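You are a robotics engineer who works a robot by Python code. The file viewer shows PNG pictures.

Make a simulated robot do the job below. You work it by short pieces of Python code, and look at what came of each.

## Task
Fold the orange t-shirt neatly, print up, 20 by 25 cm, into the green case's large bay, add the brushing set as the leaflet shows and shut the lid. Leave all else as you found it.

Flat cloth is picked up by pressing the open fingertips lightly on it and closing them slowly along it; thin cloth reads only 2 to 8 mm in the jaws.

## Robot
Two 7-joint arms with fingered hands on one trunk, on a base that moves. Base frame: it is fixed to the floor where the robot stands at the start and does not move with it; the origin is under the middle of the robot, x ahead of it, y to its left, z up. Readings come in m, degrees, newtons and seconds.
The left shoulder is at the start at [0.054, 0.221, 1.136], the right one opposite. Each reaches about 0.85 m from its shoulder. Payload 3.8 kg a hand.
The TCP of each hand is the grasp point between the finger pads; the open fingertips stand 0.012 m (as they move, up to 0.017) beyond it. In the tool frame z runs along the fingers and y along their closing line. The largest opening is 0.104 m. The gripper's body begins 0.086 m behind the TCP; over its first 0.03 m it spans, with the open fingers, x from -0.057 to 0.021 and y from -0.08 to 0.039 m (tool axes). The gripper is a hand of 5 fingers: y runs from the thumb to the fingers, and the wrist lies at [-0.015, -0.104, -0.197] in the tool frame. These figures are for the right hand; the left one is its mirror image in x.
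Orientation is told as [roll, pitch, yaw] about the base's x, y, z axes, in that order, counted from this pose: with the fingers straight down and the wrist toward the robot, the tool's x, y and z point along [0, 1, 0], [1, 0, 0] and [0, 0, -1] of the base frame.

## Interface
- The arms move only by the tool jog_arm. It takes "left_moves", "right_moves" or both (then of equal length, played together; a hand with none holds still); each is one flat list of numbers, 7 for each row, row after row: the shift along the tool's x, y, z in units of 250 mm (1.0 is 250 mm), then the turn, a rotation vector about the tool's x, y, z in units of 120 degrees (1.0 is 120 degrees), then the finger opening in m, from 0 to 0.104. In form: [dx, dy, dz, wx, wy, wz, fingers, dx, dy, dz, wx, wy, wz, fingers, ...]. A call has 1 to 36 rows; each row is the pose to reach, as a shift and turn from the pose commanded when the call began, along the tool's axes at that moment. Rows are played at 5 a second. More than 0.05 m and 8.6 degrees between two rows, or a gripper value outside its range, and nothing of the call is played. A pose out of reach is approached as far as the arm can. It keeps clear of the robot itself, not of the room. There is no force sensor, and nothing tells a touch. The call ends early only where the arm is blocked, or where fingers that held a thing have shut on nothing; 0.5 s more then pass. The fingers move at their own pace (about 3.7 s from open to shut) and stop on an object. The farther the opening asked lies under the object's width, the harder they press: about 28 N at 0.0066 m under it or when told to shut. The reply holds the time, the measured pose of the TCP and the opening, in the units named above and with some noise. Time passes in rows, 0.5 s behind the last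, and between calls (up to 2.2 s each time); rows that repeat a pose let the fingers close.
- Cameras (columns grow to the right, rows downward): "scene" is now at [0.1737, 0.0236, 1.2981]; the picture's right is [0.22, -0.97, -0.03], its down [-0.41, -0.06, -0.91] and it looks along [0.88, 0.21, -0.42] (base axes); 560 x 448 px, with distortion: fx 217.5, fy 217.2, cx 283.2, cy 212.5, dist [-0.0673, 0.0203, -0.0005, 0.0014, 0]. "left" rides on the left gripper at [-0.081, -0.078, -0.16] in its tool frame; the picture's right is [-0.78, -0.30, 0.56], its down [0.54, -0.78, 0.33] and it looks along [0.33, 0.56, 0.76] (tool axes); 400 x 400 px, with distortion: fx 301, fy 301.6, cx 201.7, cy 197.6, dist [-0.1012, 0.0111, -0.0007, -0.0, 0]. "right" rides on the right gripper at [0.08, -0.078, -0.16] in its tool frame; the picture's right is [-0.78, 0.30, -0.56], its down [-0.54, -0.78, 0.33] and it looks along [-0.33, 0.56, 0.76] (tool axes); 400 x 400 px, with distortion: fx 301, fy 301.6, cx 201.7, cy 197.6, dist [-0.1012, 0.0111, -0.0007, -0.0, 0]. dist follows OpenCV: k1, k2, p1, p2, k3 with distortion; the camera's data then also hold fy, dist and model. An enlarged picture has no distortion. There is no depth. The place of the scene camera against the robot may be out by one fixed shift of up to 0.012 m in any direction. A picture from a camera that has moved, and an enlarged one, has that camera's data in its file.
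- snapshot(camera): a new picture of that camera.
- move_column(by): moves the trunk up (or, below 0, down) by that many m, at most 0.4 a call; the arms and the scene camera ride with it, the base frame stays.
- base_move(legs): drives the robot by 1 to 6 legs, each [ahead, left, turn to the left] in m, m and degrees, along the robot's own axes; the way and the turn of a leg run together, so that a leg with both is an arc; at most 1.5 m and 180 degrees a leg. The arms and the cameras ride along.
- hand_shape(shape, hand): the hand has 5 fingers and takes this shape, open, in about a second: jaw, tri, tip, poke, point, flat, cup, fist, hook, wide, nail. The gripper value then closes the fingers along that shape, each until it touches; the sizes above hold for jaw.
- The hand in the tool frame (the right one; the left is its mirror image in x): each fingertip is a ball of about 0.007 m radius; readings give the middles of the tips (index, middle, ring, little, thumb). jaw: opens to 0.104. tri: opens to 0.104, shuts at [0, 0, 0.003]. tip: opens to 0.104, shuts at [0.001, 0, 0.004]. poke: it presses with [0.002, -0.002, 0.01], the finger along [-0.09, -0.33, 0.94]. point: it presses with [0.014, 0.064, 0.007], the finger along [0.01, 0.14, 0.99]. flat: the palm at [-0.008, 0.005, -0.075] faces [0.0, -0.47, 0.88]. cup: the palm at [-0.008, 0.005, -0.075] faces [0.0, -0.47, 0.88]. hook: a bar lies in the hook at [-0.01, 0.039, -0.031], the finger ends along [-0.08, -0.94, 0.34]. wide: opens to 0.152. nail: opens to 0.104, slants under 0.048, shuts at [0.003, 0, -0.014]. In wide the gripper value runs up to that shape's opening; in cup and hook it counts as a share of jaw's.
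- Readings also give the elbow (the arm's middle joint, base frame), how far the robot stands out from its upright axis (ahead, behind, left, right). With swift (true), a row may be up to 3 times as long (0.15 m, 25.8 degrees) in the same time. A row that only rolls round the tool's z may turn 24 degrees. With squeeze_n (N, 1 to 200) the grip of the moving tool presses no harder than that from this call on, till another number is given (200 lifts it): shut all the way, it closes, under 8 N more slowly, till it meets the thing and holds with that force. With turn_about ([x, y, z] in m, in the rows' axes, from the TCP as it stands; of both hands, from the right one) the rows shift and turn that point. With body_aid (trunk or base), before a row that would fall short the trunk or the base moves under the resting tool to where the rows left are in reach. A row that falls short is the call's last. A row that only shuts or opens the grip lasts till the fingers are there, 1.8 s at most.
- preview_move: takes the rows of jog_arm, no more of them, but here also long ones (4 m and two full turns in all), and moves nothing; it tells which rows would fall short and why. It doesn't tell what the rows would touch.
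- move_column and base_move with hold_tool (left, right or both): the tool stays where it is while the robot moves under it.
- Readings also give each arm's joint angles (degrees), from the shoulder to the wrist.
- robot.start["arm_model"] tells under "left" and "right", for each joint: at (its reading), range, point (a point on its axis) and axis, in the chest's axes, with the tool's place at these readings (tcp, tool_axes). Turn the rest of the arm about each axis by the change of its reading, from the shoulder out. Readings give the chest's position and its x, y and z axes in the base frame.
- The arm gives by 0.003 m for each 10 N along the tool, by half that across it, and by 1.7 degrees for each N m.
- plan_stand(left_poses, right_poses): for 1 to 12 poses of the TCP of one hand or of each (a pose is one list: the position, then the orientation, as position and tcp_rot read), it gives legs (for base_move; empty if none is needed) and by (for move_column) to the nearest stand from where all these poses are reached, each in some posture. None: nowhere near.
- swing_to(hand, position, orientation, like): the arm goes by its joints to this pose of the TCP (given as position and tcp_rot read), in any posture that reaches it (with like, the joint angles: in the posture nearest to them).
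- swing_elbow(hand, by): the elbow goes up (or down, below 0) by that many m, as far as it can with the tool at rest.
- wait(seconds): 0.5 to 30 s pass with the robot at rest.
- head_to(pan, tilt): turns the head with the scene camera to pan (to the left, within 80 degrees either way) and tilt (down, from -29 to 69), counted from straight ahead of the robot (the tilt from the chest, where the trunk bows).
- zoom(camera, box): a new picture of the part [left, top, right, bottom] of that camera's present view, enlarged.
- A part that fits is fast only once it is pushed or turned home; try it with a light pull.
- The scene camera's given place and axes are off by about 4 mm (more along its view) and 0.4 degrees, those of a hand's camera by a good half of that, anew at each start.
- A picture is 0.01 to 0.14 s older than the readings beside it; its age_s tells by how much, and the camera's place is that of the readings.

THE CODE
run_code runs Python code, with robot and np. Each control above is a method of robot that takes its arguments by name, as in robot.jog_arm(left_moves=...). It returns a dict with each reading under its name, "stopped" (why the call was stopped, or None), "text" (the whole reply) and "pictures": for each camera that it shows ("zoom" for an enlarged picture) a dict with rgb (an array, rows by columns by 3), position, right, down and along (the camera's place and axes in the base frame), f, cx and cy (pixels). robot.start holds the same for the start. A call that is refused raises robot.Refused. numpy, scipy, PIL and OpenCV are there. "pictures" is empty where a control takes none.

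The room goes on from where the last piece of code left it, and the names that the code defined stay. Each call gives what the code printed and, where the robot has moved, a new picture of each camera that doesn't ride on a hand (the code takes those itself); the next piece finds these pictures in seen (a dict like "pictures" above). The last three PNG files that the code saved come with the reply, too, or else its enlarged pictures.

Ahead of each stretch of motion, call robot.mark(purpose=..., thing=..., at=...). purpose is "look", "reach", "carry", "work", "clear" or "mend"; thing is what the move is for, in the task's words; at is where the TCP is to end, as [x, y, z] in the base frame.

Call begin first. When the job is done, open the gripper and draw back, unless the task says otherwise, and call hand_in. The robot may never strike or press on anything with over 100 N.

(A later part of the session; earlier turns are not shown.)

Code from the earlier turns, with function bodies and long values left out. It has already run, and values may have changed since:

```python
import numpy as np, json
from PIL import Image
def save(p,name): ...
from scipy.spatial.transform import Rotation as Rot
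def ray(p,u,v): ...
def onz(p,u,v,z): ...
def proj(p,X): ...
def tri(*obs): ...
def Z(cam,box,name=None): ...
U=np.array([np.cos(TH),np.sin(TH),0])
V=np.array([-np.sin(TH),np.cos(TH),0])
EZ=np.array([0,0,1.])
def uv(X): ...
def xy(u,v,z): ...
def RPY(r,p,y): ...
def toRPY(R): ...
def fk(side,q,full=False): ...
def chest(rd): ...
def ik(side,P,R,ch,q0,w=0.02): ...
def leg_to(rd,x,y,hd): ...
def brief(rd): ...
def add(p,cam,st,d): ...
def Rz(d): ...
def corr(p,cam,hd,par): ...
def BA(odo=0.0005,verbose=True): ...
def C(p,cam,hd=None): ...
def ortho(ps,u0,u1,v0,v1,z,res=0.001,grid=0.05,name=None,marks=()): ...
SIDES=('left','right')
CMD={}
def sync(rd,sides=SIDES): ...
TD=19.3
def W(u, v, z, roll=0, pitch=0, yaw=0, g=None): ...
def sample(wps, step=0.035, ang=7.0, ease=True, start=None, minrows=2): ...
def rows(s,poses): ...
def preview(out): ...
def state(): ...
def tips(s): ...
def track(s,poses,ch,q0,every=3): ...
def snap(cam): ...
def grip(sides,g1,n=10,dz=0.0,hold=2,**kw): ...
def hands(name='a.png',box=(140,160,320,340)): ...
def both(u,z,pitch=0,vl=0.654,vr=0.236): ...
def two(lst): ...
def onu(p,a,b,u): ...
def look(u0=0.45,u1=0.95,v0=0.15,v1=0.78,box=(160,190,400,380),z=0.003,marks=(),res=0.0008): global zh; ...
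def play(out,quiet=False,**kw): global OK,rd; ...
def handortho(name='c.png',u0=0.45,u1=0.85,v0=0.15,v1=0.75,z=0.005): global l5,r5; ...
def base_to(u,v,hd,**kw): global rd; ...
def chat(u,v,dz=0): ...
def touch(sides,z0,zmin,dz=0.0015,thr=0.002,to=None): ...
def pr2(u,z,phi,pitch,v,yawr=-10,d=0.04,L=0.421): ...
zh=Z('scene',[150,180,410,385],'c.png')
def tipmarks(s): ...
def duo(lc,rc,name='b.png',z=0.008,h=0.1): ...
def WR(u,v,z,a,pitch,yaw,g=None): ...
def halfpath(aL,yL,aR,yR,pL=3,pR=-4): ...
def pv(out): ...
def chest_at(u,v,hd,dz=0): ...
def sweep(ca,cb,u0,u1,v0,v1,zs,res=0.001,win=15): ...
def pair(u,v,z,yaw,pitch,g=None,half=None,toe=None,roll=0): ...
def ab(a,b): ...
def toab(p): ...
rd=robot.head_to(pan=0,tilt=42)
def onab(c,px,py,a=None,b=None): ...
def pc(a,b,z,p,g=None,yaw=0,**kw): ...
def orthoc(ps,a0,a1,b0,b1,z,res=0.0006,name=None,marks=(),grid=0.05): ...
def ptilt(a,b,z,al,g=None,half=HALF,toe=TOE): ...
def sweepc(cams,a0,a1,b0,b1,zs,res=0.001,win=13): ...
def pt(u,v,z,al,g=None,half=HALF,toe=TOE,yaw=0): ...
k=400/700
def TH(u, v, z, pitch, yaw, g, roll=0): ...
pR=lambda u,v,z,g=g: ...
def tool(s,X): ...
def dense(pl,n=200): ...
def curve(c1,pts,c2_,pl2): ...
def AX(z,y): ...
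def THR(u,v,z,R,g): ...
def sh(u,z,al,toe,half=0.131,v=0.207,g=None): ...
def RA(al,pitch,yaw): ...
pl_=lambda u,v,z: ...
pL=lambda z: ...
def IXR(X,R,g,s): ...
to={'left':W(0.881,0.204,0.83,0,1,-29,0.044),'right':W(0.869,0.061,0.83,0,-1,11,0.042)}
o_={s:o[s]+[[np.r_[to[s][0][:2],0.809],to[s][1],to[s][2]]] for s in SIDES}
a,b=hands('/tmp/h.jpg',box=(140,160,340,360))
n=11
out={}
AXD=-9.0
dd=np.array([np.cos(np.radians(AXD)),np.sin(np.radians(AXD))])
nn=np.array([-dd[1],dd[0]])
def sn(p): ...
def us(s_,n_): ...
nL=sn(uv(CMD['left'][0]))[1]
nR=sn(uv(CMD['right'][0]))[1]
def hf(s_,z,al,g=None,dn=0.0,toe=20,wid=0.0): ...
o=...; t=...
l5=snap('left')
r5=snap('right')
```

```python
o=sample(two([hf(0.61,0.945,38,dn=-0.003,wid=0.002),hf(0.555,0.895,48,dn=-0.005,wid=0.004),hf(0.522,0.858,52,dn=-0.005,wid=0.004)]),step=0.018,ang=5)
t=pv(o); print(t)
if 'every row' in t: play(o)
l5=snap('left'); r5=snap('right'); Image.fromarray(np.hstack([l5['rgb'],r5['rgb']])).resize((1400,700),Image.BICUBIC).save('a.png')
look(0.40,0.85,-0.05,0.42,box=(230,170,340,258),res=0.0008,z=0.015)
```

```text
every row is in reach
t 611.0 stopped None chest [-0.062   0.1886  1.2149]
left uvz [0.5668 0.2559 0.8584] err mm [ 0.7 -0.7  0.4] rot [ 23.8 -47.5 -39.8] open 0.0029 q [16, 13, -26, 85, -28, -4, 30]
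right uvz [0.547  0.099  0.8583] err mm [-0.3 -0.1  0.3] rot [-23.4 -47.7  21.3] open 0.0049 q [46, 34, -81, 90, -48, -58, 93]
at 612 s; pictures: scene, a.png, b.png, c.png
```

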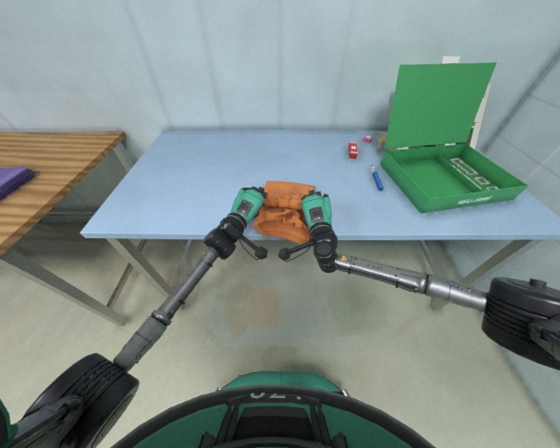

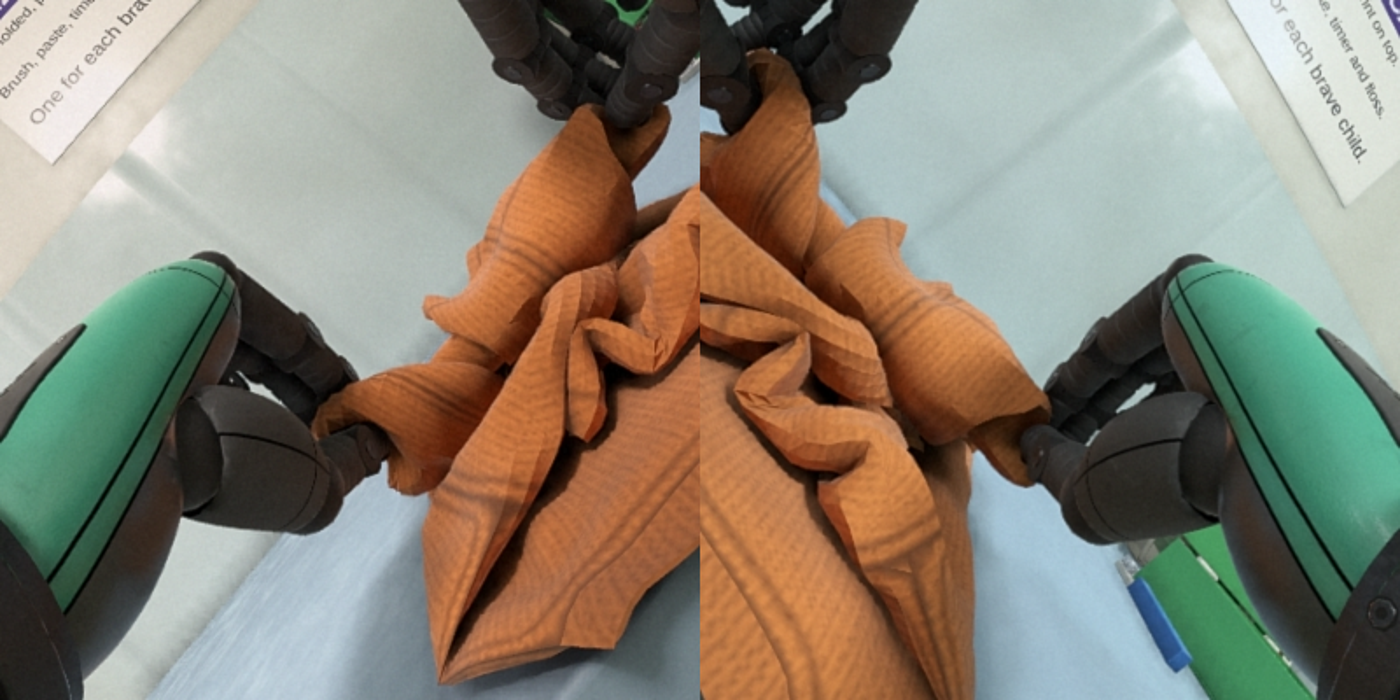

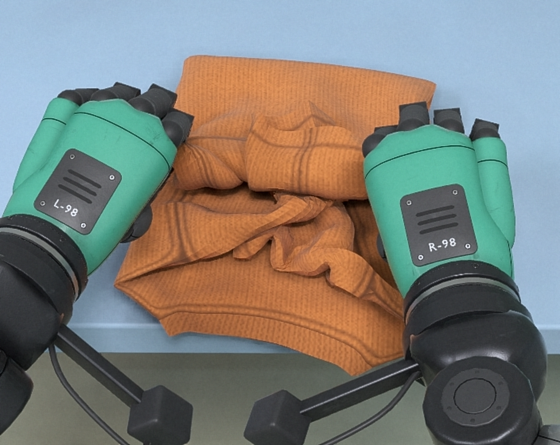

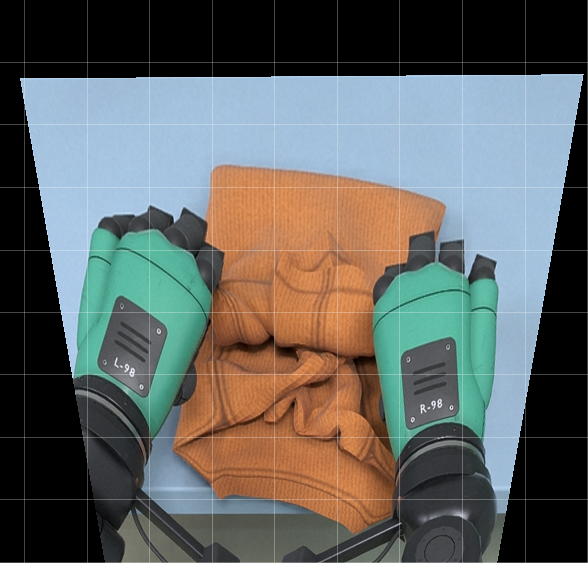

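```python
cs=C(zh,'scene'); cl=C(l5,'left'); cr=C(r5,'right')
for n_,o_ in [('tip',[(cl,425*k,297*k),(cr,206*k,222*k),(cs,253,124)]),('tip2',[(cl,470*k,248*k),(cr,250*k,284*k),(cs,313,119)]),('shL',[(cl,440*k,685*k),(cs,115,284)]),('neckL',[(cl,615*k,648*k),(cs,168,336)]),('heap',[(cl,600*k,265*k),(cr,185*k,385*k),(cs,330,203)]),('heap2',[(cl,580*k,322*k),(cr,108*k,335*k),(cs,273,232)])]:
    X,e=tri(*o_); print(n_,uv(X).round(4),sn(uv(X)).round(3),e)
print(sn(uv(rd['left_position'])),sn(uv(rd['right_position'])))
zs=Z('scene',[255,180,315,228],'b.png')
```

```text
tip [0.5803 0.195  0.8728] [0.543 0.283 0.873] [0.0031, 0.0045, 0.0021]
tip2 [0.5902 0.1621 0.8701] [0.558 0.252 0.87 ] [0.0063, 0.0016, 0.0047]
shL [0.4929 0.2806 0.8166] [0.443 0.354 0.817] [0.001, 0.001]
neckL [0.445  0.2442 0.8262] [0.401 0.311 0.826] [0.0005, 0.0005]
heap [0.5526 0.1507 0.8315] [0.522 0.235 0.831] [0.0052, 0.0011, 0.0049]
heap2 [0.5232 0.1831 0.8335] [0.488 0.263 0.834] [0.0036, 0.0031, 0.0015]
[0.5198 0.3415 0.8584] [0.5247 0.1833 0.8583]
at 612 s; pictures: b.png
```

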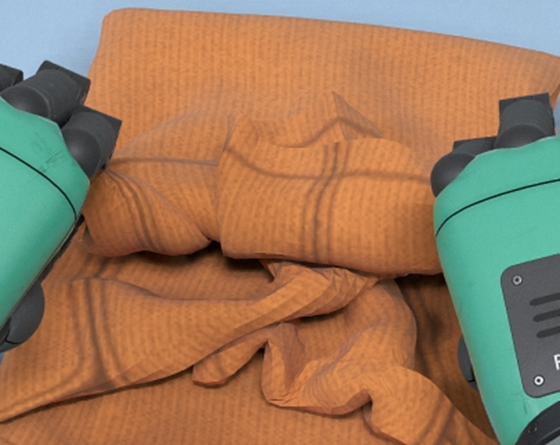

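```python
o1=sample(two([hf(0.512,0.852,68,dn=-0.005,wid=0.006)]),step=0.006,ang=4)
o2={s:[[o1[s][-1][0]+EZ*0.0025*(i+1),o1[s][-1][1],g_] for i,g_ in enumerate([0.008,0.016,0.022,0.026])] for s in SIDES}
o3=sample(two([hf(0.478,0.866,64,0.026,dn=-0.005,wid=0.008),hf(0.465,0.91,45,0.04,dn=-0.005,wid=0.03),hf(0.50,0.945,25,0.05,dn=-0.005,wid=0.045)]),step=0.016,ang=5,start={s:o2[s][-1] for s in SIDES})
o={s:o1[s]+o2[s]+o3[s] for s in SIDES}
t=pv(o); print(t,len(o['left']))
if 'every row' in t: play(o)
l5=snap('left'); r5=snap('right'); Image.fromarray(np.hstack([l5['rgb'],r5['rgb']])).resize((1400,700),Image.BICUBIC).save('a.png')
look(0.40,0.85,-0.05,0.42,box=(230,170,340,258),res=0.0008,z=0.015)
```

```text
every row is in reach 23
t 617.5 stopped None chest [-0.062   0.1886  1.215 ]
left uvz [0.5512 0.3006 0.9454] err mm [ 0.4 -0.   0.4] rot [  9.1 -23.5 -31. ] open 0.049 q [41, 39, -44, 102, 28, -45, 18]
right uvz [0.5191 0.0627 0.9446] err mm [-0.   0.7 -0.4] rot [ -9.2 -23.5  13. ] open 0.0485 q [58, 48, -71, 112, 9, -61, 61]
at 618 s; pictures: scene, a.png, b.png, c.png
```

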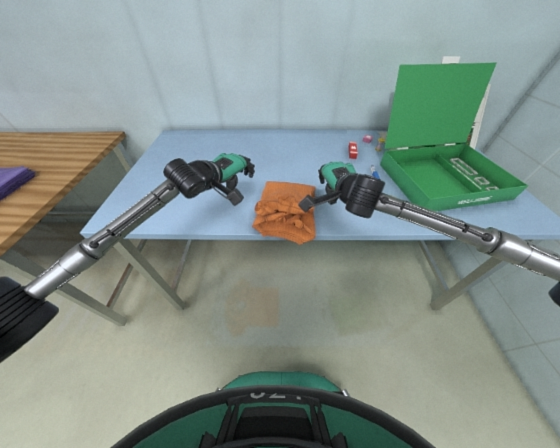

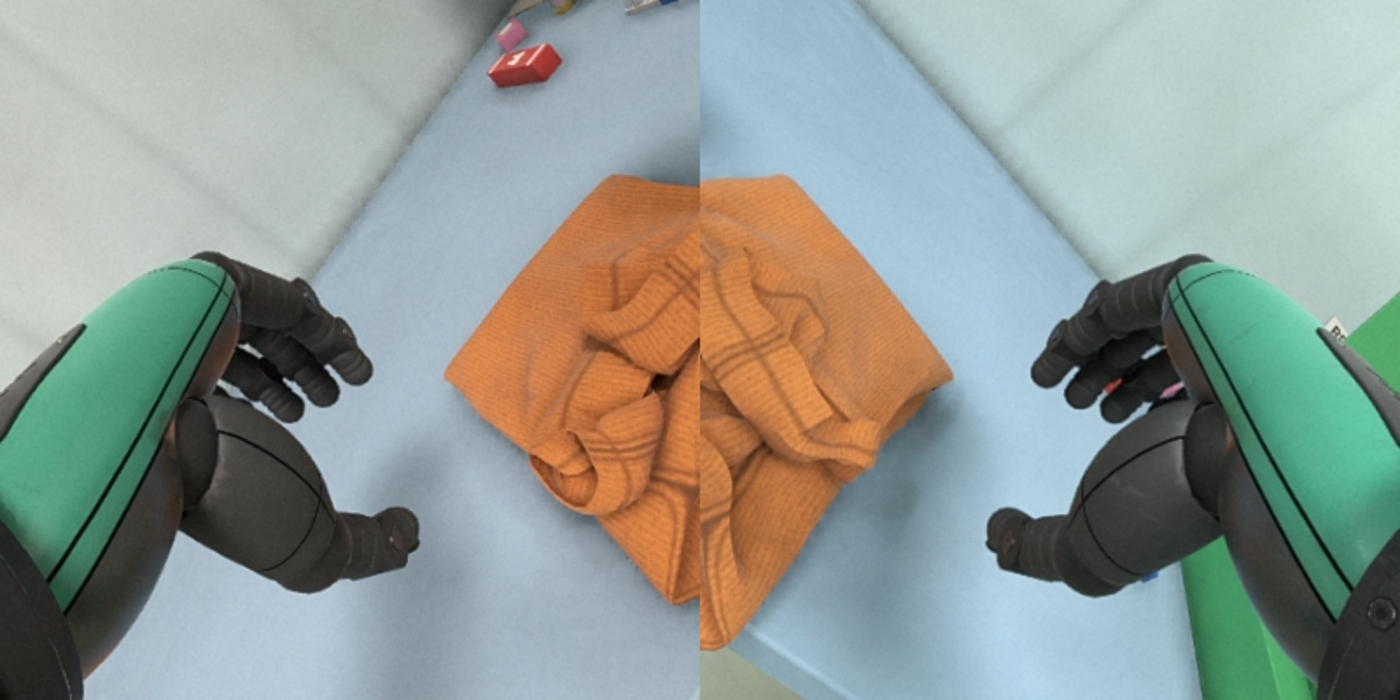

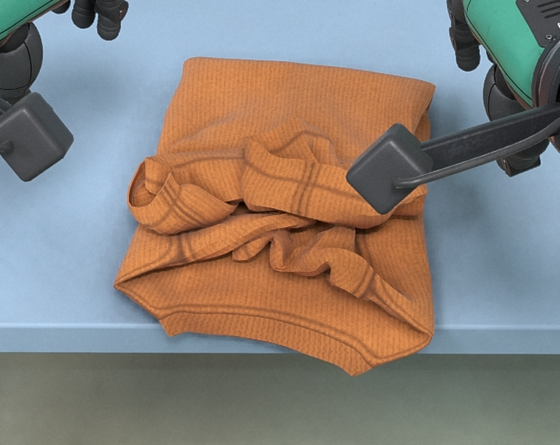

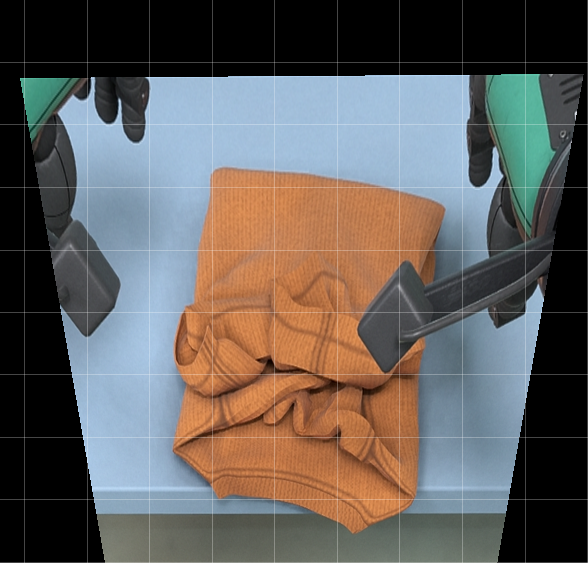

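```python
print(state())
import inspect
look(0.35,0.85,-0.1,0.45)
```

```text
t 617.5 stopped None chest [-0.062   0.1886  1.215 ]
left uvz [0.5512 0.3006 0.9454] err mm [ 0.4 -0.   0.4] rot [  9.1 -23.5 -31. ] open 0.049 q [41, 39, -44, 102, 28, -45, 18]
right uvz [0.5191 0.0627 0.9446] err mm [-0.   0.7 -0.4] rot [ -9.2 -23.5  13. ] open 0.0485 q [58, 48, -71, 112, 9, -61, 61]
None
at 618 s; pictures: b.png, c.png
```

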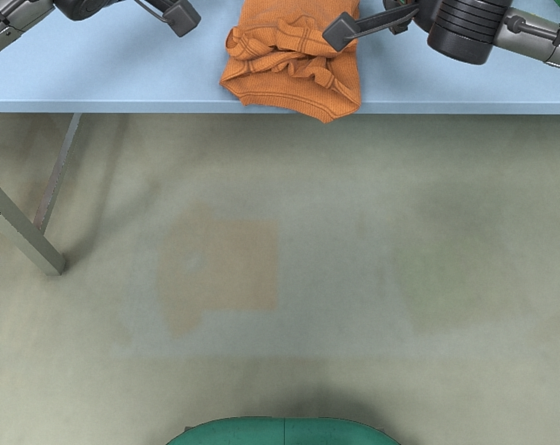

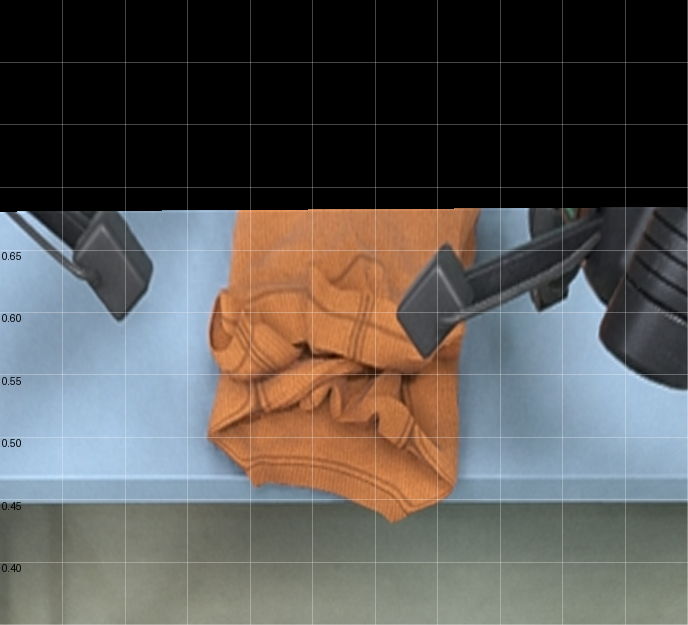

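```python
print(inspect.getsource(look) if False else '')
s=snap('scene')
from PIL import Image
Image.fromarray(s['rgb'] if isinstance(s,dict) and 'rgb' in s else s).save('a.png')
look(0.35,0.85,-0.1,0.45,box=(190,110,370,254),z=0.03)
```

```text
at 618 s; pictures: a.png, b.png, c.png
```

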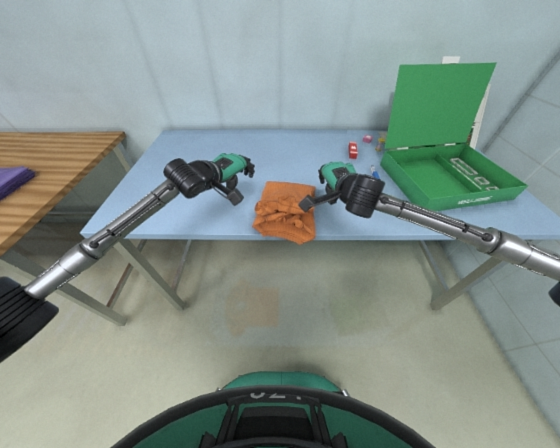

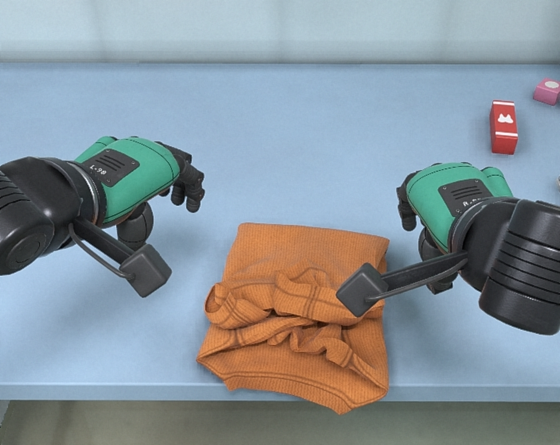

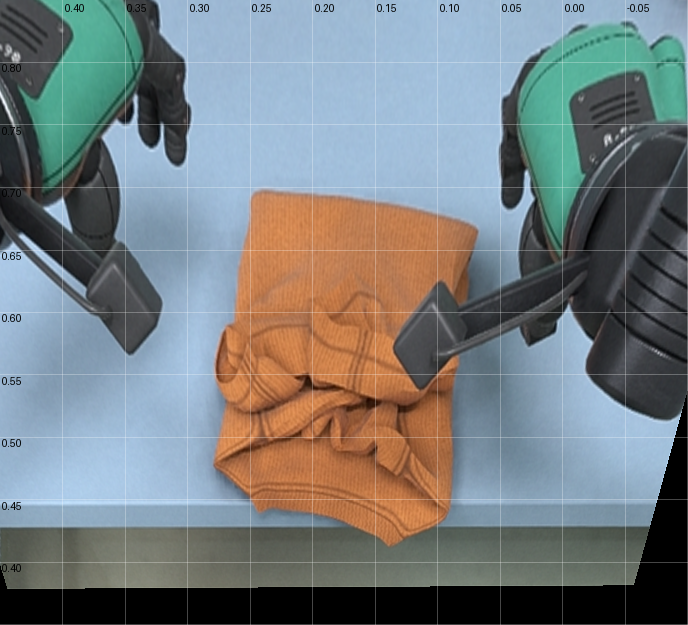

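```python
l=snap('left'); r=snap('right')
Image.fromarray(np.hstack([l['rgb'],r['rgb']])).resize((1600,800),Image.LANCZOS).save('a.png')
zs=Z('scene',(243,170,333,250),'b.png')
print(tips('left'),tips('right'))
```

```text
[[0.5755 0.2797 0.9534]
 [0.5833 0.2956 0.9567]
 [0.5891 0.3098 0.9621]
 [0.5925 0.3235 0.9761]
 [0.527  0.3161 0.9297]] [[0.5488 0.0754 0.953 ]
 [0.5513 0.0579 0.9559]
 [0.5538 0.0421 0.9605]
 [0.5517 0.0288 0.9755]
 [0.492  0.0556 0.9296]]
at 618 s; pictures: a.png, b.png
```

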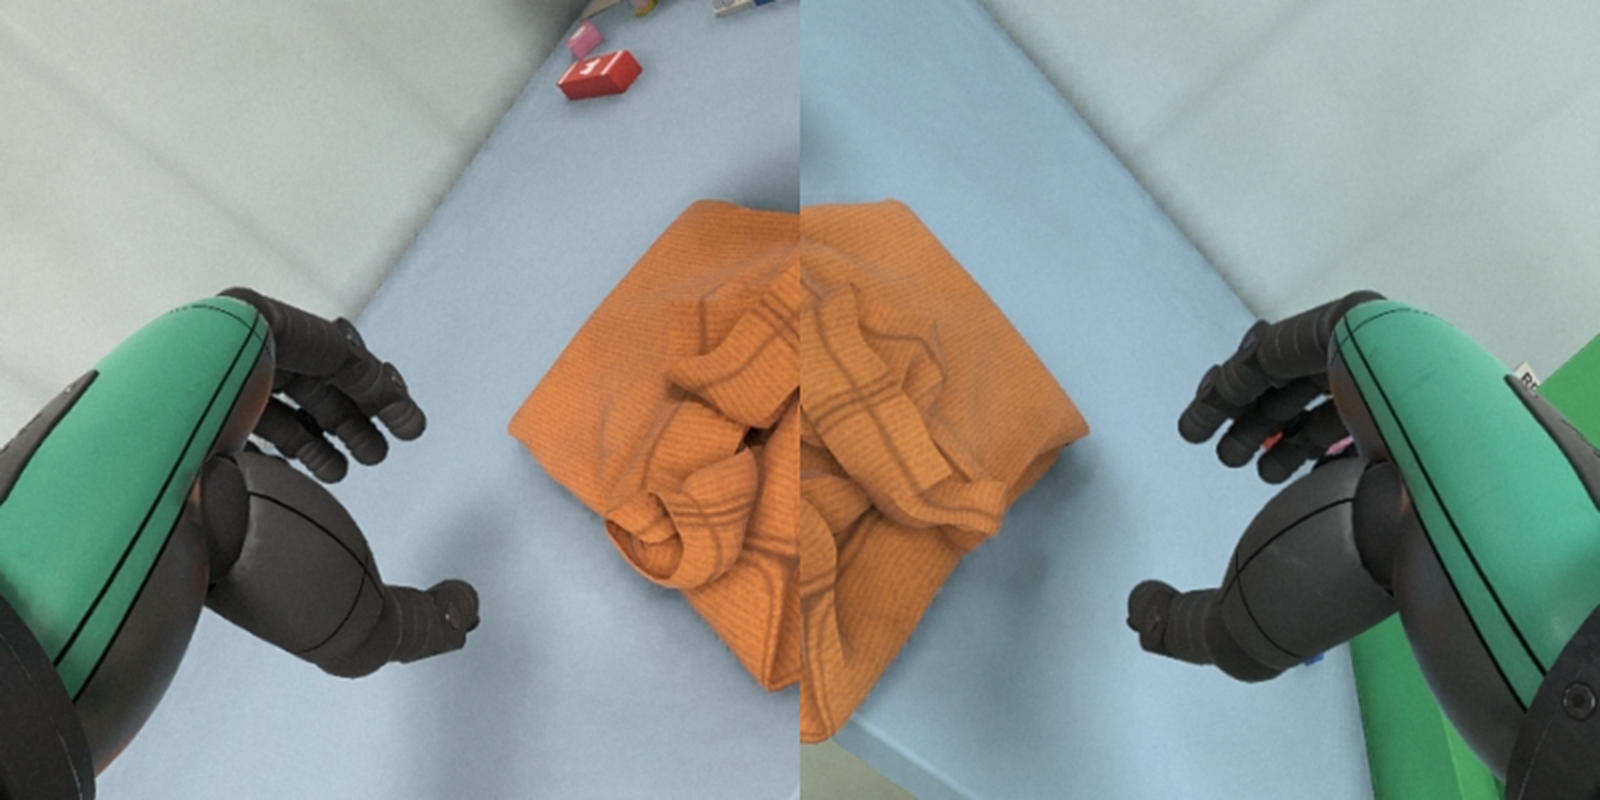

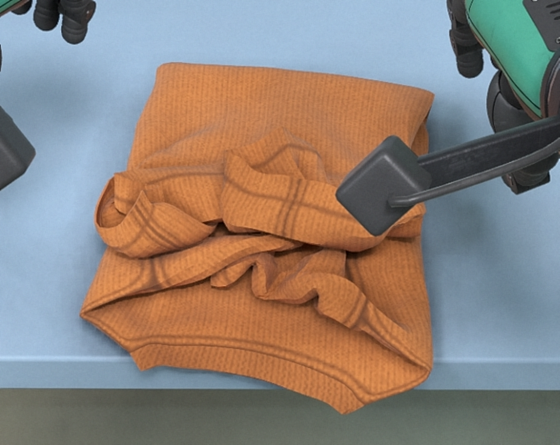

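```python
zl=Z('left',(280,200,400,320),'a.png')
zr=Z('right',(10,190,130,310),'b.png')
zs=Z('scene',(248,185,318,235),'c.png')
print(type(zl), zl.keys() if isinstance(zl,dict) else '')
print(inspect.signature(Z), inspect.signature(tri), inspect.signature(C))
for z_ in (zl,zr,zs):
    print({k_:(v_ if k_!='rgb' else v_.shape) for k_,v_ in z_.items()})
```

```text
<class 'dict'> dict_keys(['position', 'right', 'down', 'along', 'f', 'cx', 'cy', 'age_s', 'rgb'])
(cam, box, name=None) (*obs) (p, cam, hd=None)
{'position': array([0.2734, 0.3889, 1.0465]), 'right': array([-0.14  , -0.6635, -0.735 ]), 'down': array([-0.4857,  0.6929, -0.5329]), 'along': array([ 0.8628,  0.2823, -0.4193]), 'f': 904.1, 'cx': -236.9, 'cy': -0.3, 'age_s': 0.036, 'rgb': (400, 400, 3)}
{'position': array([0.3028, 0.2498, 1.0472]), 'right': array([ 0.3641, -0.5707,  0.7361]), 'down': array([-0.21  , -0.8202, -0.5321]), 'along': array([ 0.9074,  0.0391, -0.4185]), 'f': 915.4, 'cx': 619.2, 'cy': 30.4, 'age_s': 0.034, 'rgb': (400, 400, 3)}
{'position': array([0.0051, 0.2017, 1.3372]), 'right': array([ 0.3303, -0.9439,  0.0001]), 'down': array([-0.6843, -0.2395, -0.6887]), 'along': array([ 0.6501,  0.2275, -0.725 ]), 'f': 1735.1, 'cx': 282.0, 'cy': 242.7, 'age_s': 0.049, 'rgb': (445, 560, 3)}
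at 618 s; pictures: a.png, b.png, c.png
```

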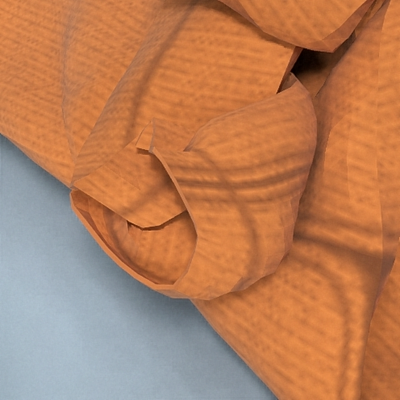

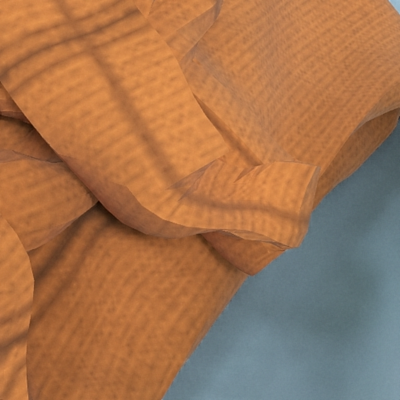

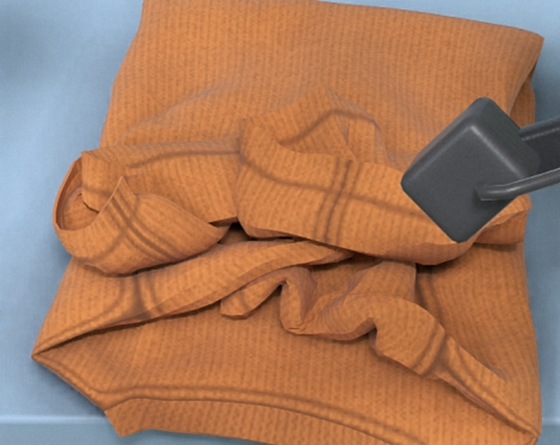

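```python
cl=C(zl,'left'); cr=C(zr,'right'); cs=C(zs,'scene')
def T(*o):
    X,e=tri(*o); 
    return X,e
for nm,o in dict(A=((cl,150,150),(cs,122,177)),B=((cl,72,190),(cs,82,152)),Cc=((cl,190,298),(cs,70,255)),D=((cl,292,75),(cs,228,226)),
   E=((cl,145,229),(cs,97,212)),
   R1=((cr,320,165),(cs,528,195)),R2=((cr,300,245),(cs,527,212)),R3=((cr,250,275),(cs,521,243)),R4=((cr,160,238),(cs,440,262))).items():
    X,e=tri(*o); print(nm,np.round(X,4),np.round(e,4))
print(np.round(uv(X),3))
```

```text
A [0.438  0.4158 0.8582] [0.002 0.002]
B [0.4508 0.4397 0.8518] [0.0012 0.0012]
Cc [0.4341 0.4403 0.8077] [0.0023 0.0023]
D [0.4557 0.3782 0.8261] [0.002 0.002]
E [0.4561 0.4378 0.8134] [0.0021 0.0021]
R1 [-0.1043  0.186   1.4395] [0.0084 0.0084]
R2 [0.495  0.2624 0.8351] [0.0016 0.0016]
R3 [0.4851 0.2625 0.8251] [0.0001 0.0001]
R4 [0.4797 0.29   0.8088] [0.0039 0.0039]
[0.549 0.115 0.809]
at 618 s; pictures: none, as the robot has not moved
```

```python
for nm,o in dict(A=((cl,150,150),(cs,122,177)),B=((cl,72,190),(cs,82,152)),Cc=((cl,190,298),(cs,70,255)),D=((cl,292,75),(cs,228,226)),
   E=((cl,145,229),(cs,97,212)),
   R2=((cr,300,245),(cs,527,212)),R3=((cr,250,275),(cs,521,243)),R4=((cr,160,238),(cs,440,262))).items():
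    X,e=tri(*o); p=uv(X); print(nm,np.round(p,4),np.round(sn(p),3),np.round(e,4))
zl2=Z('left',(280,90,400,290),'a.png')
zr2=Z('right',(0,120,150,290),'b.png')
for z_ in (0.82,0.835,0.85,0.865):
    print(z_,'R1',np.round(uv(onz(cr,320,165,z_)),3),np.round(uv(onz(cs,528,195,z_)),3))
```

```text
A [0.5508 0.2476 0.8582] [0.505 0.331 0.858] [0.002 0.002]
B [0.5708 0.266  0.8518] [0.522 0.352 0.852] [0.0012 0.0012]
Cc [0.5553 0.2721 0.8077] [0.506 0.356 0.808] [0.0023 0.0023]
D [0.5551 0.2064 0.8261] [0.516 0.291 0.826] [0.002 0.002]
E [0.5751 0.2624 0.8134] [0.527 0.349 0.813] [0.0021 0.0021]
R2 [0.5539 0.084  0.8351] [0.534 0.17  0.835] [0.0016 0.0016]
R3 [0.5446 0.0874 0.8251] [0.524 0.172 0.825] [0.0001 0.0001]
R4 [0.5486 0.1152 0.8088] [0.524 0.2   0.809] [0.0039 0.0039]
0.82 R1 [0.599 0.089 0.82 ] [0.577 0.081 0.82 ]
0.835 R1 [0.584 0.092 0.835] [0.562 0.084 0.835]
0.85 R1 [0.569 0.095 0.85 ] [0.547 0.087 0.85 ]
0.865 R1 [0.554 0.098 0.865] [0.532 0.09  0.865]
at 618 s; pictures: a.png, b.png
```

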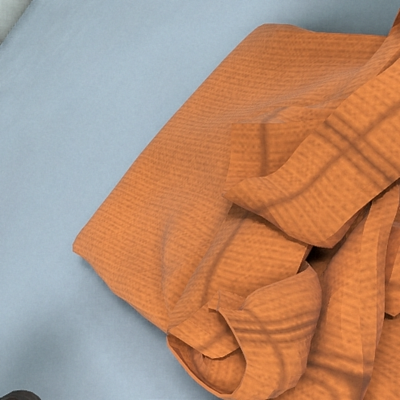

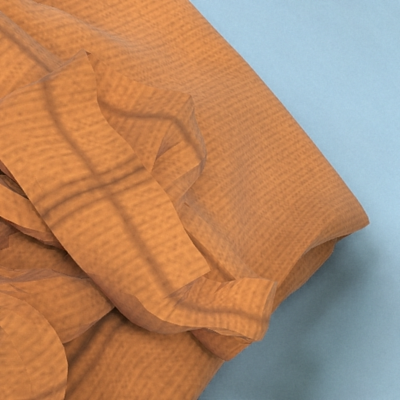

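```python
from scipy.spatial.transform import Rotation as Rot
def Rm(R): return R.as_matrix() if hasattr(R,'as_matrix') else np.array(R)
print(type(CMD['left'][1]))
def ax(R):
    M=Rm(R); return np.round(np.array([[M[:,i]@U,M[:,i]@V,M[2,i]] for i in range(3)]),3)
print(ax(CMD['left'][1])); print(ax(RA(25,0,-31)))
a_,b_=hf(0.5,0.9,25,0.05,toe=22); print(np.round(uv(a_[0]),3),ax(a_[1]))
a_,b_=pt(0.5,0.2,0.9,75,0.05); print(np.round(uv(a_[0]),3),ax(a_[1]))
print(us(0.522,0.352), sn(np.array([0.562,0.098,0.84])))
```

```text
<class 'numpy.ndarray'>
[[ 0.453  0.88   0.145]
 [ 0.788 -0.471  0.397]
 [ 0.417 -0.066 -0.906]]
[[ 0.467  0.857  0.218]
 [ 0.777 -0.515  0.362]
 [ 0.423 -0.    -0.906]]
[0.545 0.261 0.9  ] [[ 0.48   0.863  0.158]
 [ 0.771 -0.501  0.392]
 [ 0.417 -0.066 -0.906]]
[0.5   0.273 0.9  ] [[ 0.111  0.903  0.416]
 [ 0.234 -0.431  0.872]
 [ 0.966  0.    -0.259]]
[0.5706 0.266 ] [0.5398 0.1847 0.84  ]
at 618 s; pictures: none, as the robot has not moved
```

```python
def HP(sl,nl,zl_,sr,nr,zr_,al,g,toe=20):
    a_,b_=hf(0.5,0.9,al,g,toe=toe)
    ul=us(sl,nl); ur=us(sr,nr)
    return ([xy(ul[0],ul[1],zl_),a_[1],g],[xy(ur[0],ur[1],zr_),b_[1],g])
o=two([HP(0.517,0.356,0.895,0.537,0.180,0.895,12,0.046),HP(0.520,0.352,0.866,0.540,0.183,0.864,10,0.046)])
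t=pv(o); print(t[:300])
if 'every row' in t:
    robot.mark(purpose='reach',thing='hem corners of the orange t-shirt',at=list(map(float,xy(0.568,0.266,0.846))))
    play(o); print(tips('left'),tips('right')); hands('a.png',(110,140,330,360))
```

```text
every row is in reach
Traceback (most recent call last):
  File "code198", line 9, in <module>
    play(o); print(tips('left'),tips('right')); hands('a.png',(110,140,330,360))
    ~~~~^^^
  File "code29", line 8, in play
    rd=robot.jog_arm(**{s+'_moves':rows(s,o[i0:i1]) for s,o in out.items()},**kw)
Refused: row 1 steps farther than a row can; nothing moved
at 618 s; pictures: scene
```

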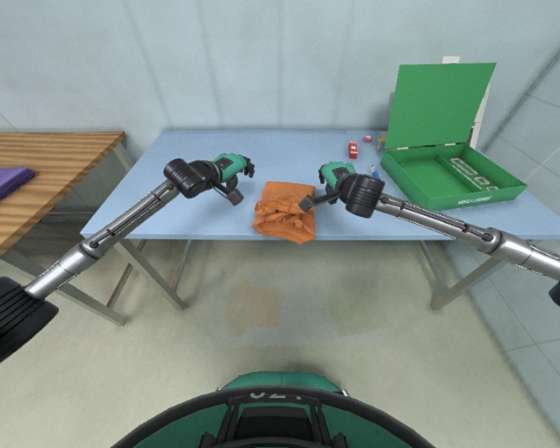

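```python
o=sample(two([HP(0.517,0.356,0.895,0.537,0.180,0.895,12,0.046),HP(0.520,0.352,0.866,0.540,0.183,0.864,10,0.046)]),0.025,6)
t=pv(o); print(t[:300],len(o['left']))
if 'every row' in t:
    robot.mark(purpose='reach',thing='hem corners of the orange t-shirt',at=list(map(float,xy(0.568,0.266,0.846))))
    play(o); print(tips('left'),tips('right')); hands('a.png',(110,140,330,360))
```

```text
every row is in reach 7
t 620.0 stopped None chest [-0.0618  0.1886  1.2147]
left uvz [0.5694 0.2657 0.8666] err mm [ 0.8 -0.6  0.6] rot [  3.4  -9.5 -29.2] open 0.0465 q [49, 26, -50, 82, 36, -51, 12]
right uvz [0.5616 0.0963 0.864 ] err mm [-0.4  0.  -0. ] rot [-3.3 -9.5 11.3] open 0.0471 q [61, 33, -73, 87, 26, -55, 52]
[[0.5928 0.2459 0.867 ]
 [0.6019 0.261  0.8678]
 [0.6093 0.2753 0.8721]
 [0.6161 0.2869 0.8871]
 [0.5434 0.2805 0.8587]] [[0.591  0.1083 0.8646]
 [0.594  0.0913 0.8657]
 [0.5967 0.075  0.8697]
 [0.5998 0.0611 0.884 ]
 [0.5316 0.0897 0.8561]]
at 620 s; pictures: scene, a.png
```

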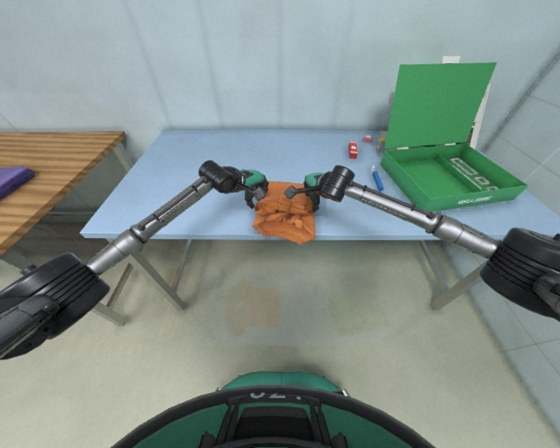

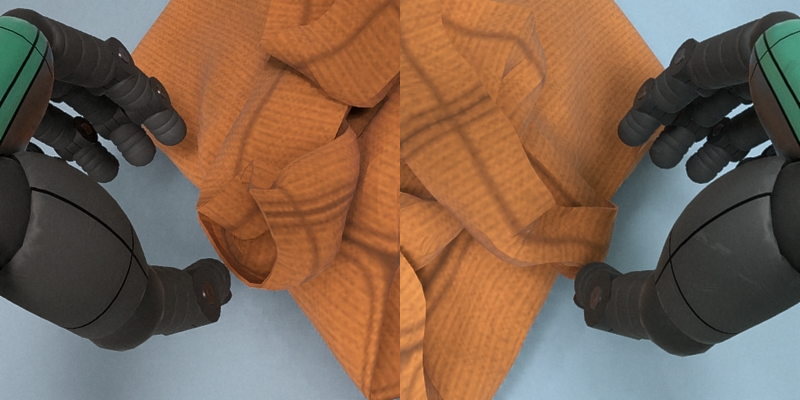

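```python
zl3=Z('left',(170,200,310,340),'a.png'); zr3=Z('right',(170,190,310,330),'b.png')
cl3=C(zl3,'left'); cr3=C(zr3,'right')
```

```text
at 620 s; pictures: a.png, b.png
```

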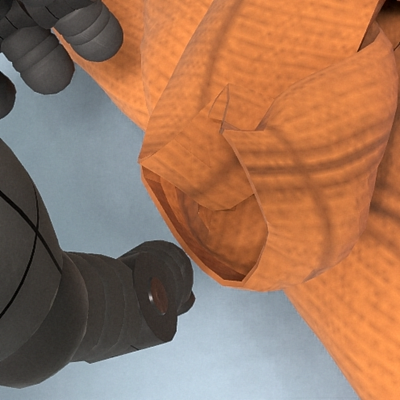

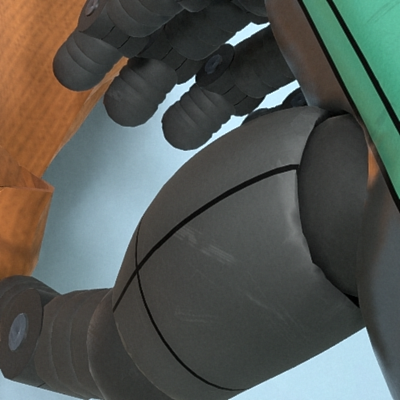

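```python
zr3=Z('right',(90,190,230,330),'b.png'); cr3=C(zr3,'right')
for nm,o in dict(A=((cl,150,150),(cl3,222,130)),A2=((cl,152,125),(cl3,228,85)),B=((cl,72,190),(cl3,139,162)),Cc=((cl,165,292),(cl3,226,286)),
   E=((cl,145,229),(cl3,218,210)),D=((cl,292,75),(cl3,378,30))).items():
    X,e=tri(*o); p=uv(X); print(nm,np.round(p,4),np.round(sn(p),3),np.round(e,4))
```

```text
A [0.5505 0.2469 0.8601] [0.505 0.33  0.86 ] [0.0009 0.0009]
A2 [0.5676 0.2382 0.8457] [0.523 0.324 0.846] [0.0007 0.0007]
B [0.5717 0.2655 0.8517] [0.523 0.352 0.852] [0.0005 0.0005]
Cc [0.5371 0.2738 0.8452] [0.488 0.354 0.845] [0.0001 0.0001]
E [0.5511 0.2631 0.8445] [0.503 0.346 0.845] [0.001 0.001]
D [0.5457 0.2093 0.8401] [0.506 0.292 0.84 ] [0.001 0.001]
at 620 s; pictures: b.png
```

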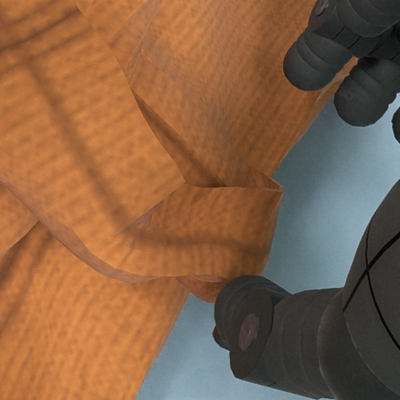

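```python
for nm,o in dict(R1=((cr,320,165),(cr3,283,190)),notch=((cr,228,152),(cr3,185,183)),k=((cr,178,203),(cr3,120,235)),R3=((cr,250,275),(cr3,210,303))).items():
    X,e=tri(*o); p=uv(X); print(nm,np.round(p,4),np.round(sn(p),3),np.round(e,4))
```

```text
R1 [0.5544 0.0978 0.8639] [0.532 0.183 0.864] [0.0004 0.0004]
notch [0.5406 0.1179 0.8606] [0.515 0.201 0.861] [0.0001 0.0001]
k [0.5325 0.118  0.843 ] [0.508 0.2   0.843] [0.001 0.001]
R3 [0.5371 0.0893 0.835 ] [0.516 0.172 0.835] [0.0003 0.0003]
at 620 s; pictures: none, as the robot has not moved
```

```python
L1=[xy(0.567,0.268,0.860),RA(8,0,-48),0.04]; L2=[xy(0.565,0.266,0.8445),RA(6,0,-64),0.036]
R1=[xy(0.548,0.100,0.860),RA(10,0,16),0.046]; R2=[xy(0.546,0.106,0.851),RA(10,0,22),0.042]
o=sample(two([(L1,R1),(L2,R2)]),0.02,7)
t=pv(o); print(t[:300],len(o['left']))
if 'every row' in t:
    play(o); print(tips('left'),tips('right')); hands('a.png',(110,140,330,360))
    robot.mark(purpose='work',thing='hem corners of the orange t-shirt (pinch)',at=list(map(float,L2[0])))
    grip(['left','right'],0.0,n=7)
    state(); hands('b.png',(110,140,330,360))
```

```text
every row is in reach 8
t 622.4 stopped None chest [-0.0617  0.1886  1.2147]
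left uvz [0.565  0.2654 0.8451] err mm [-0.  -0.6  0.6] rot [  5.4  -2.5 -64. ] open 0.0355 q [57, 22, -53, 62, 73, -56, -45]
right uvz [0.5456 0.106  0.8512] err mm [-0.4  0.   0.2] rot [-3.6 -9.5 22.2] open 0.0431 q [61, 36, -75, 88, 31, -47, 42]
[[0.5706 0.2404 0.8413]
 [0.5865 0.2474 0.8431]
 [0.6011 0.2542 0.8477]
 [0.6137 0.2589 0.8622]
 [0.5543 0.2892 0.8412]] [[0.57   0.1225 0.8524]
 [0.5755 0.1063 0.8528]
 [0.582  0.0901 0.8563]
 [0.5876 0.0774 0.8705]
 [0.5202 0.0946 0.8437]]
t 626.7 stopped None chest [-0.0617  0.1886  1.2147]
left uvz [0.5649 0.2654 0.8451] err mm [-0.1 -0.6  0.6] rot [  5.4  -2.5 -64. ] open 0.0 q [57, 22, -53, 62, 73, -56, -45]
right uvz [0.5455 0.1062 0.8512] err mm [-0.5  0.2  0.2] rot [-3.6 -9.5 22.2] open 0.0029 q [61, 36, -75, 88, 31, -47, 42]
t 626.7 stopped None chest [-0.0617  0.1886  1.2147]
left uvz [0.5649 0.2654 0.8451] err mm [-0.1 -0.6  0.6] rot [  5.4  -2.5 -64. ] open 0.0 q [57, 22, -53, 62, 73, -56, -45]
right uvz [0.5455 0.1062 0.8512] err mm [-0.5  0.2  0.2] rot [-3.6 -9.5 22.2] open 0.0029 q [61, 36, -75, 88, 31, -47, 42]
at 628 s; pictures: scene, a.png, b.png
```

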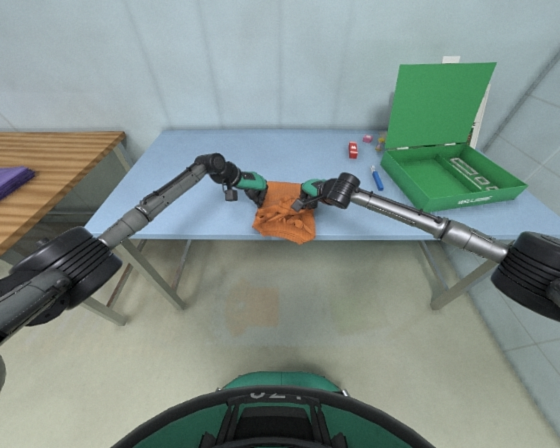

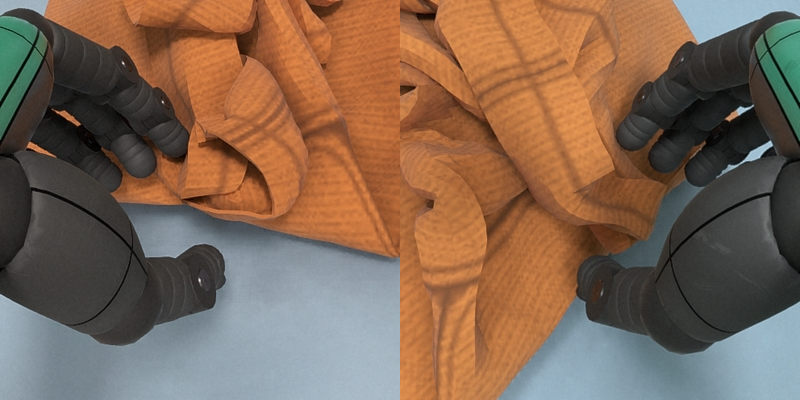

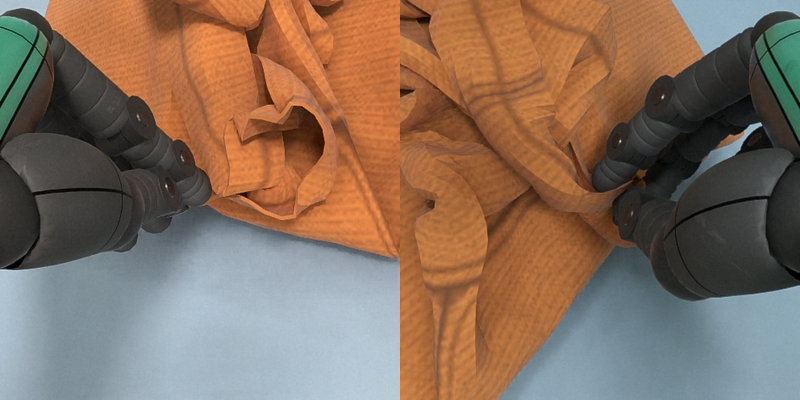

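```python
L1=[xy(0.548,0.268,0.875),RA(12,0,-52),0.0]
R1=[xy(0.530,0.103,0.878),RA(14,0,18),0.0]
o=sample(two([(L1,R1)]),0.012,5)
robot.mark(purpose='work',thing='hem of the orange t-shirt (turn the lip over)',at=list(map(float,xy(0.50,0.275,0.84))))
play(o); hands('a.png',(110,140,330,360)); Z('scene',(243,170,333,250),'b.png');
```

```text
t 629.4 stopped None chest [-0.0616  0.1886  1.2147]
left uvz [0.5481 0.2671 0.8761] err mm [ 0.1 -0.9  1.1] rot [  9.5  -7.6 -52.5] open 0.0 q [51, 31, -52, 83, 57, -50, -19]
right uvz [0.5296 0.1039 0.8786] err mm [-0.4  0.9  0.6] rot [ -4.4 -13.1  18.3] open 0.0025 q [59, 39, -72, 98, 23, -53, 50]
at 630 s; pictures: scene, a.png, b.png
```

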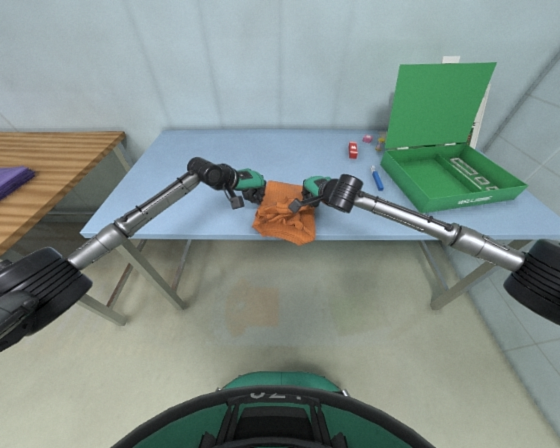

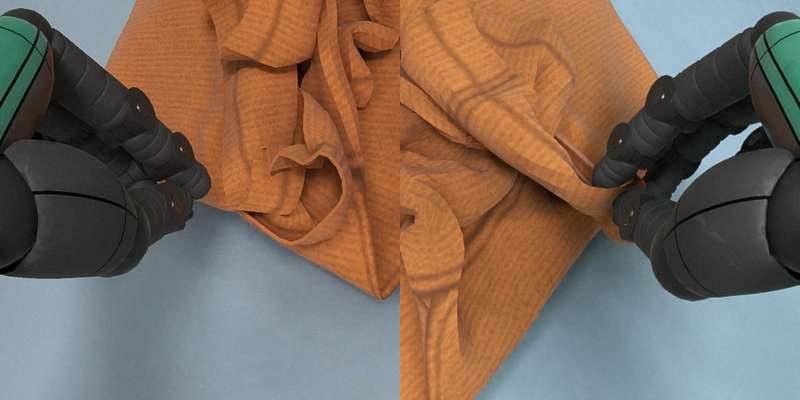

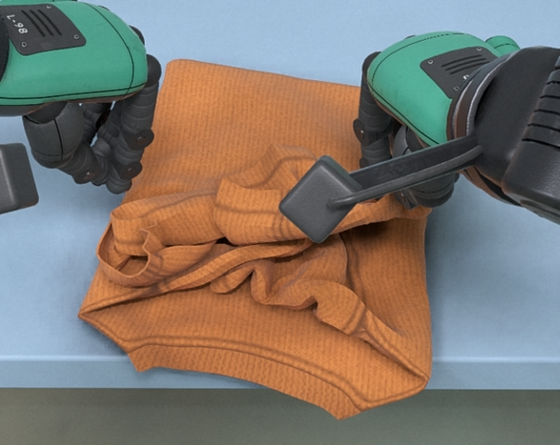

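```python
zl4=Z('left',(190,170,330,310),'a.png'); cl4=C(zl4,'left')
zs4=Z('scene',(250,190,290,222),'b.png'); cs4=C(zs4,'scene')
```

```text
at 630 s; pictures: a.png, b.png
```

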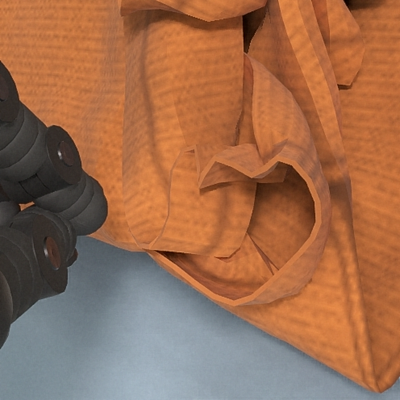

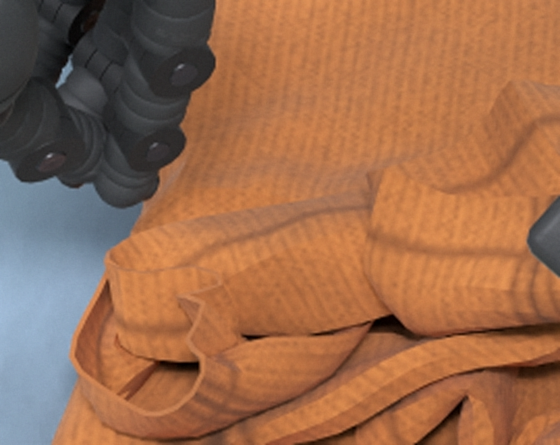

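```python
for nm,o in dict(B=((cl4,145,250),(cs4,108,255)),Cc=((cl4,235,302),(cs4,73,355)),near=((cl4,322,205),(cs4,160,413)),A=((cl4,200,185),(cs4,180,298)),A2=((cl4,195,148),(cs4,215,272)),E=((cl4,240,248),(cs4,118,342)),
  mid=((cl4,122,12),(cs4,370,172)),D=((cl4,246,55),(cs4,372,322))).items():
    X,e=tri(*o); p=uv(X); print(nm,np.round(p,4),np.round(sn(p),3),np.round(e,4))
print(tips('left'))
```

```text
B [0.539  0.2651 0.8505] [0.491 0.346 0.85 ] [0.0013 0.0013]
Cc [0.5218 0.2722 0.8357] [0.473 0.35  0.836] [0.0017 0.0017]
near [0.4989 0.2495 0.8436] [0.454 0.324 0.844] [0.003 0.003]
A [0.5283 0.2479 0.8484] [0.483 0.328 0.848] [0.0018 0.0018]
A2 [0.528  0.2402 0.8554] [0.484 0.32  0.855] [0.0005 0.0005]
E [0.5158 0.2608 0.8466] [0.469 0.338 0.847] [0.0016 0.0016]
mid [0.556  0.2063 0.8605] [0.517 0.291 0.861] [0.0011 0.0011]
D [0.5402 0.2059 0.8268] [0.501 0.288 0.827] [0.0008 0.0008]
[[0.5453 0.2603 0.8714]
 [0.5596 0.2742 0.8742]
 [0.5703 0.2845 0.8811]
 [0.5803 0.2927 0.8952]
 [0.5518 0.2651 0.8751]]
at 630 s; pictures: none, as the robot has not moved
```

```python
robot.mark(purpose='mend',thing='left hem corner of the orange t-shirt (pinch again)',at=list(map(float,xy(0.528,0.254,0.841))))
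L0=[xy(0.536,0.260,0.882),RA(10,0,-34),0.07]
L1=[xy(0.528,0.255,0.868),RA(8,0,-24),0.07]
L2=[xy(0.528,0.254,0.841),RA(6,0,-22),0.07]
o=sample({'left':[L0,L1,L2]},0.008,4)
print(len(o['left']))
for i,p in enumerate(o['left']): p[2]=0.07
t=pv(o); print(t[:200])
if 'every row' in t:
    play(o); print(tips('left')); hands('a.png',(110,140,330,360))
```

```text
13
every row is in reach
t 632.9 stopped None chest [-0.0618  0.1885  1.2149]
left uvz [0.5282 0.2535 0.8409] err mm [ 0.2 -0.5 -0.1] rot [  2.3  -5.6 -22.1] open 0.0695 q [43, 26, -51, 88, 26, -58, 25]
right uvz [0.5297 0.104  0.8787] err mm [-0.3  1.   0.7] rot [ -4.4 -13.1  18.3] open 0.0025 q [59, 39, -72, 98, 23, -53, 50]
[[0.5655 0.2317 0.8404]
 [0.5715 0.2478 0.8409]
 [0.5781 0.2632 0.8458]
 [0.5802 0.2768 0.8582]
 [0.488  0.2695 0.834 ]]
at 634 s; pictures: scene, a.png
```

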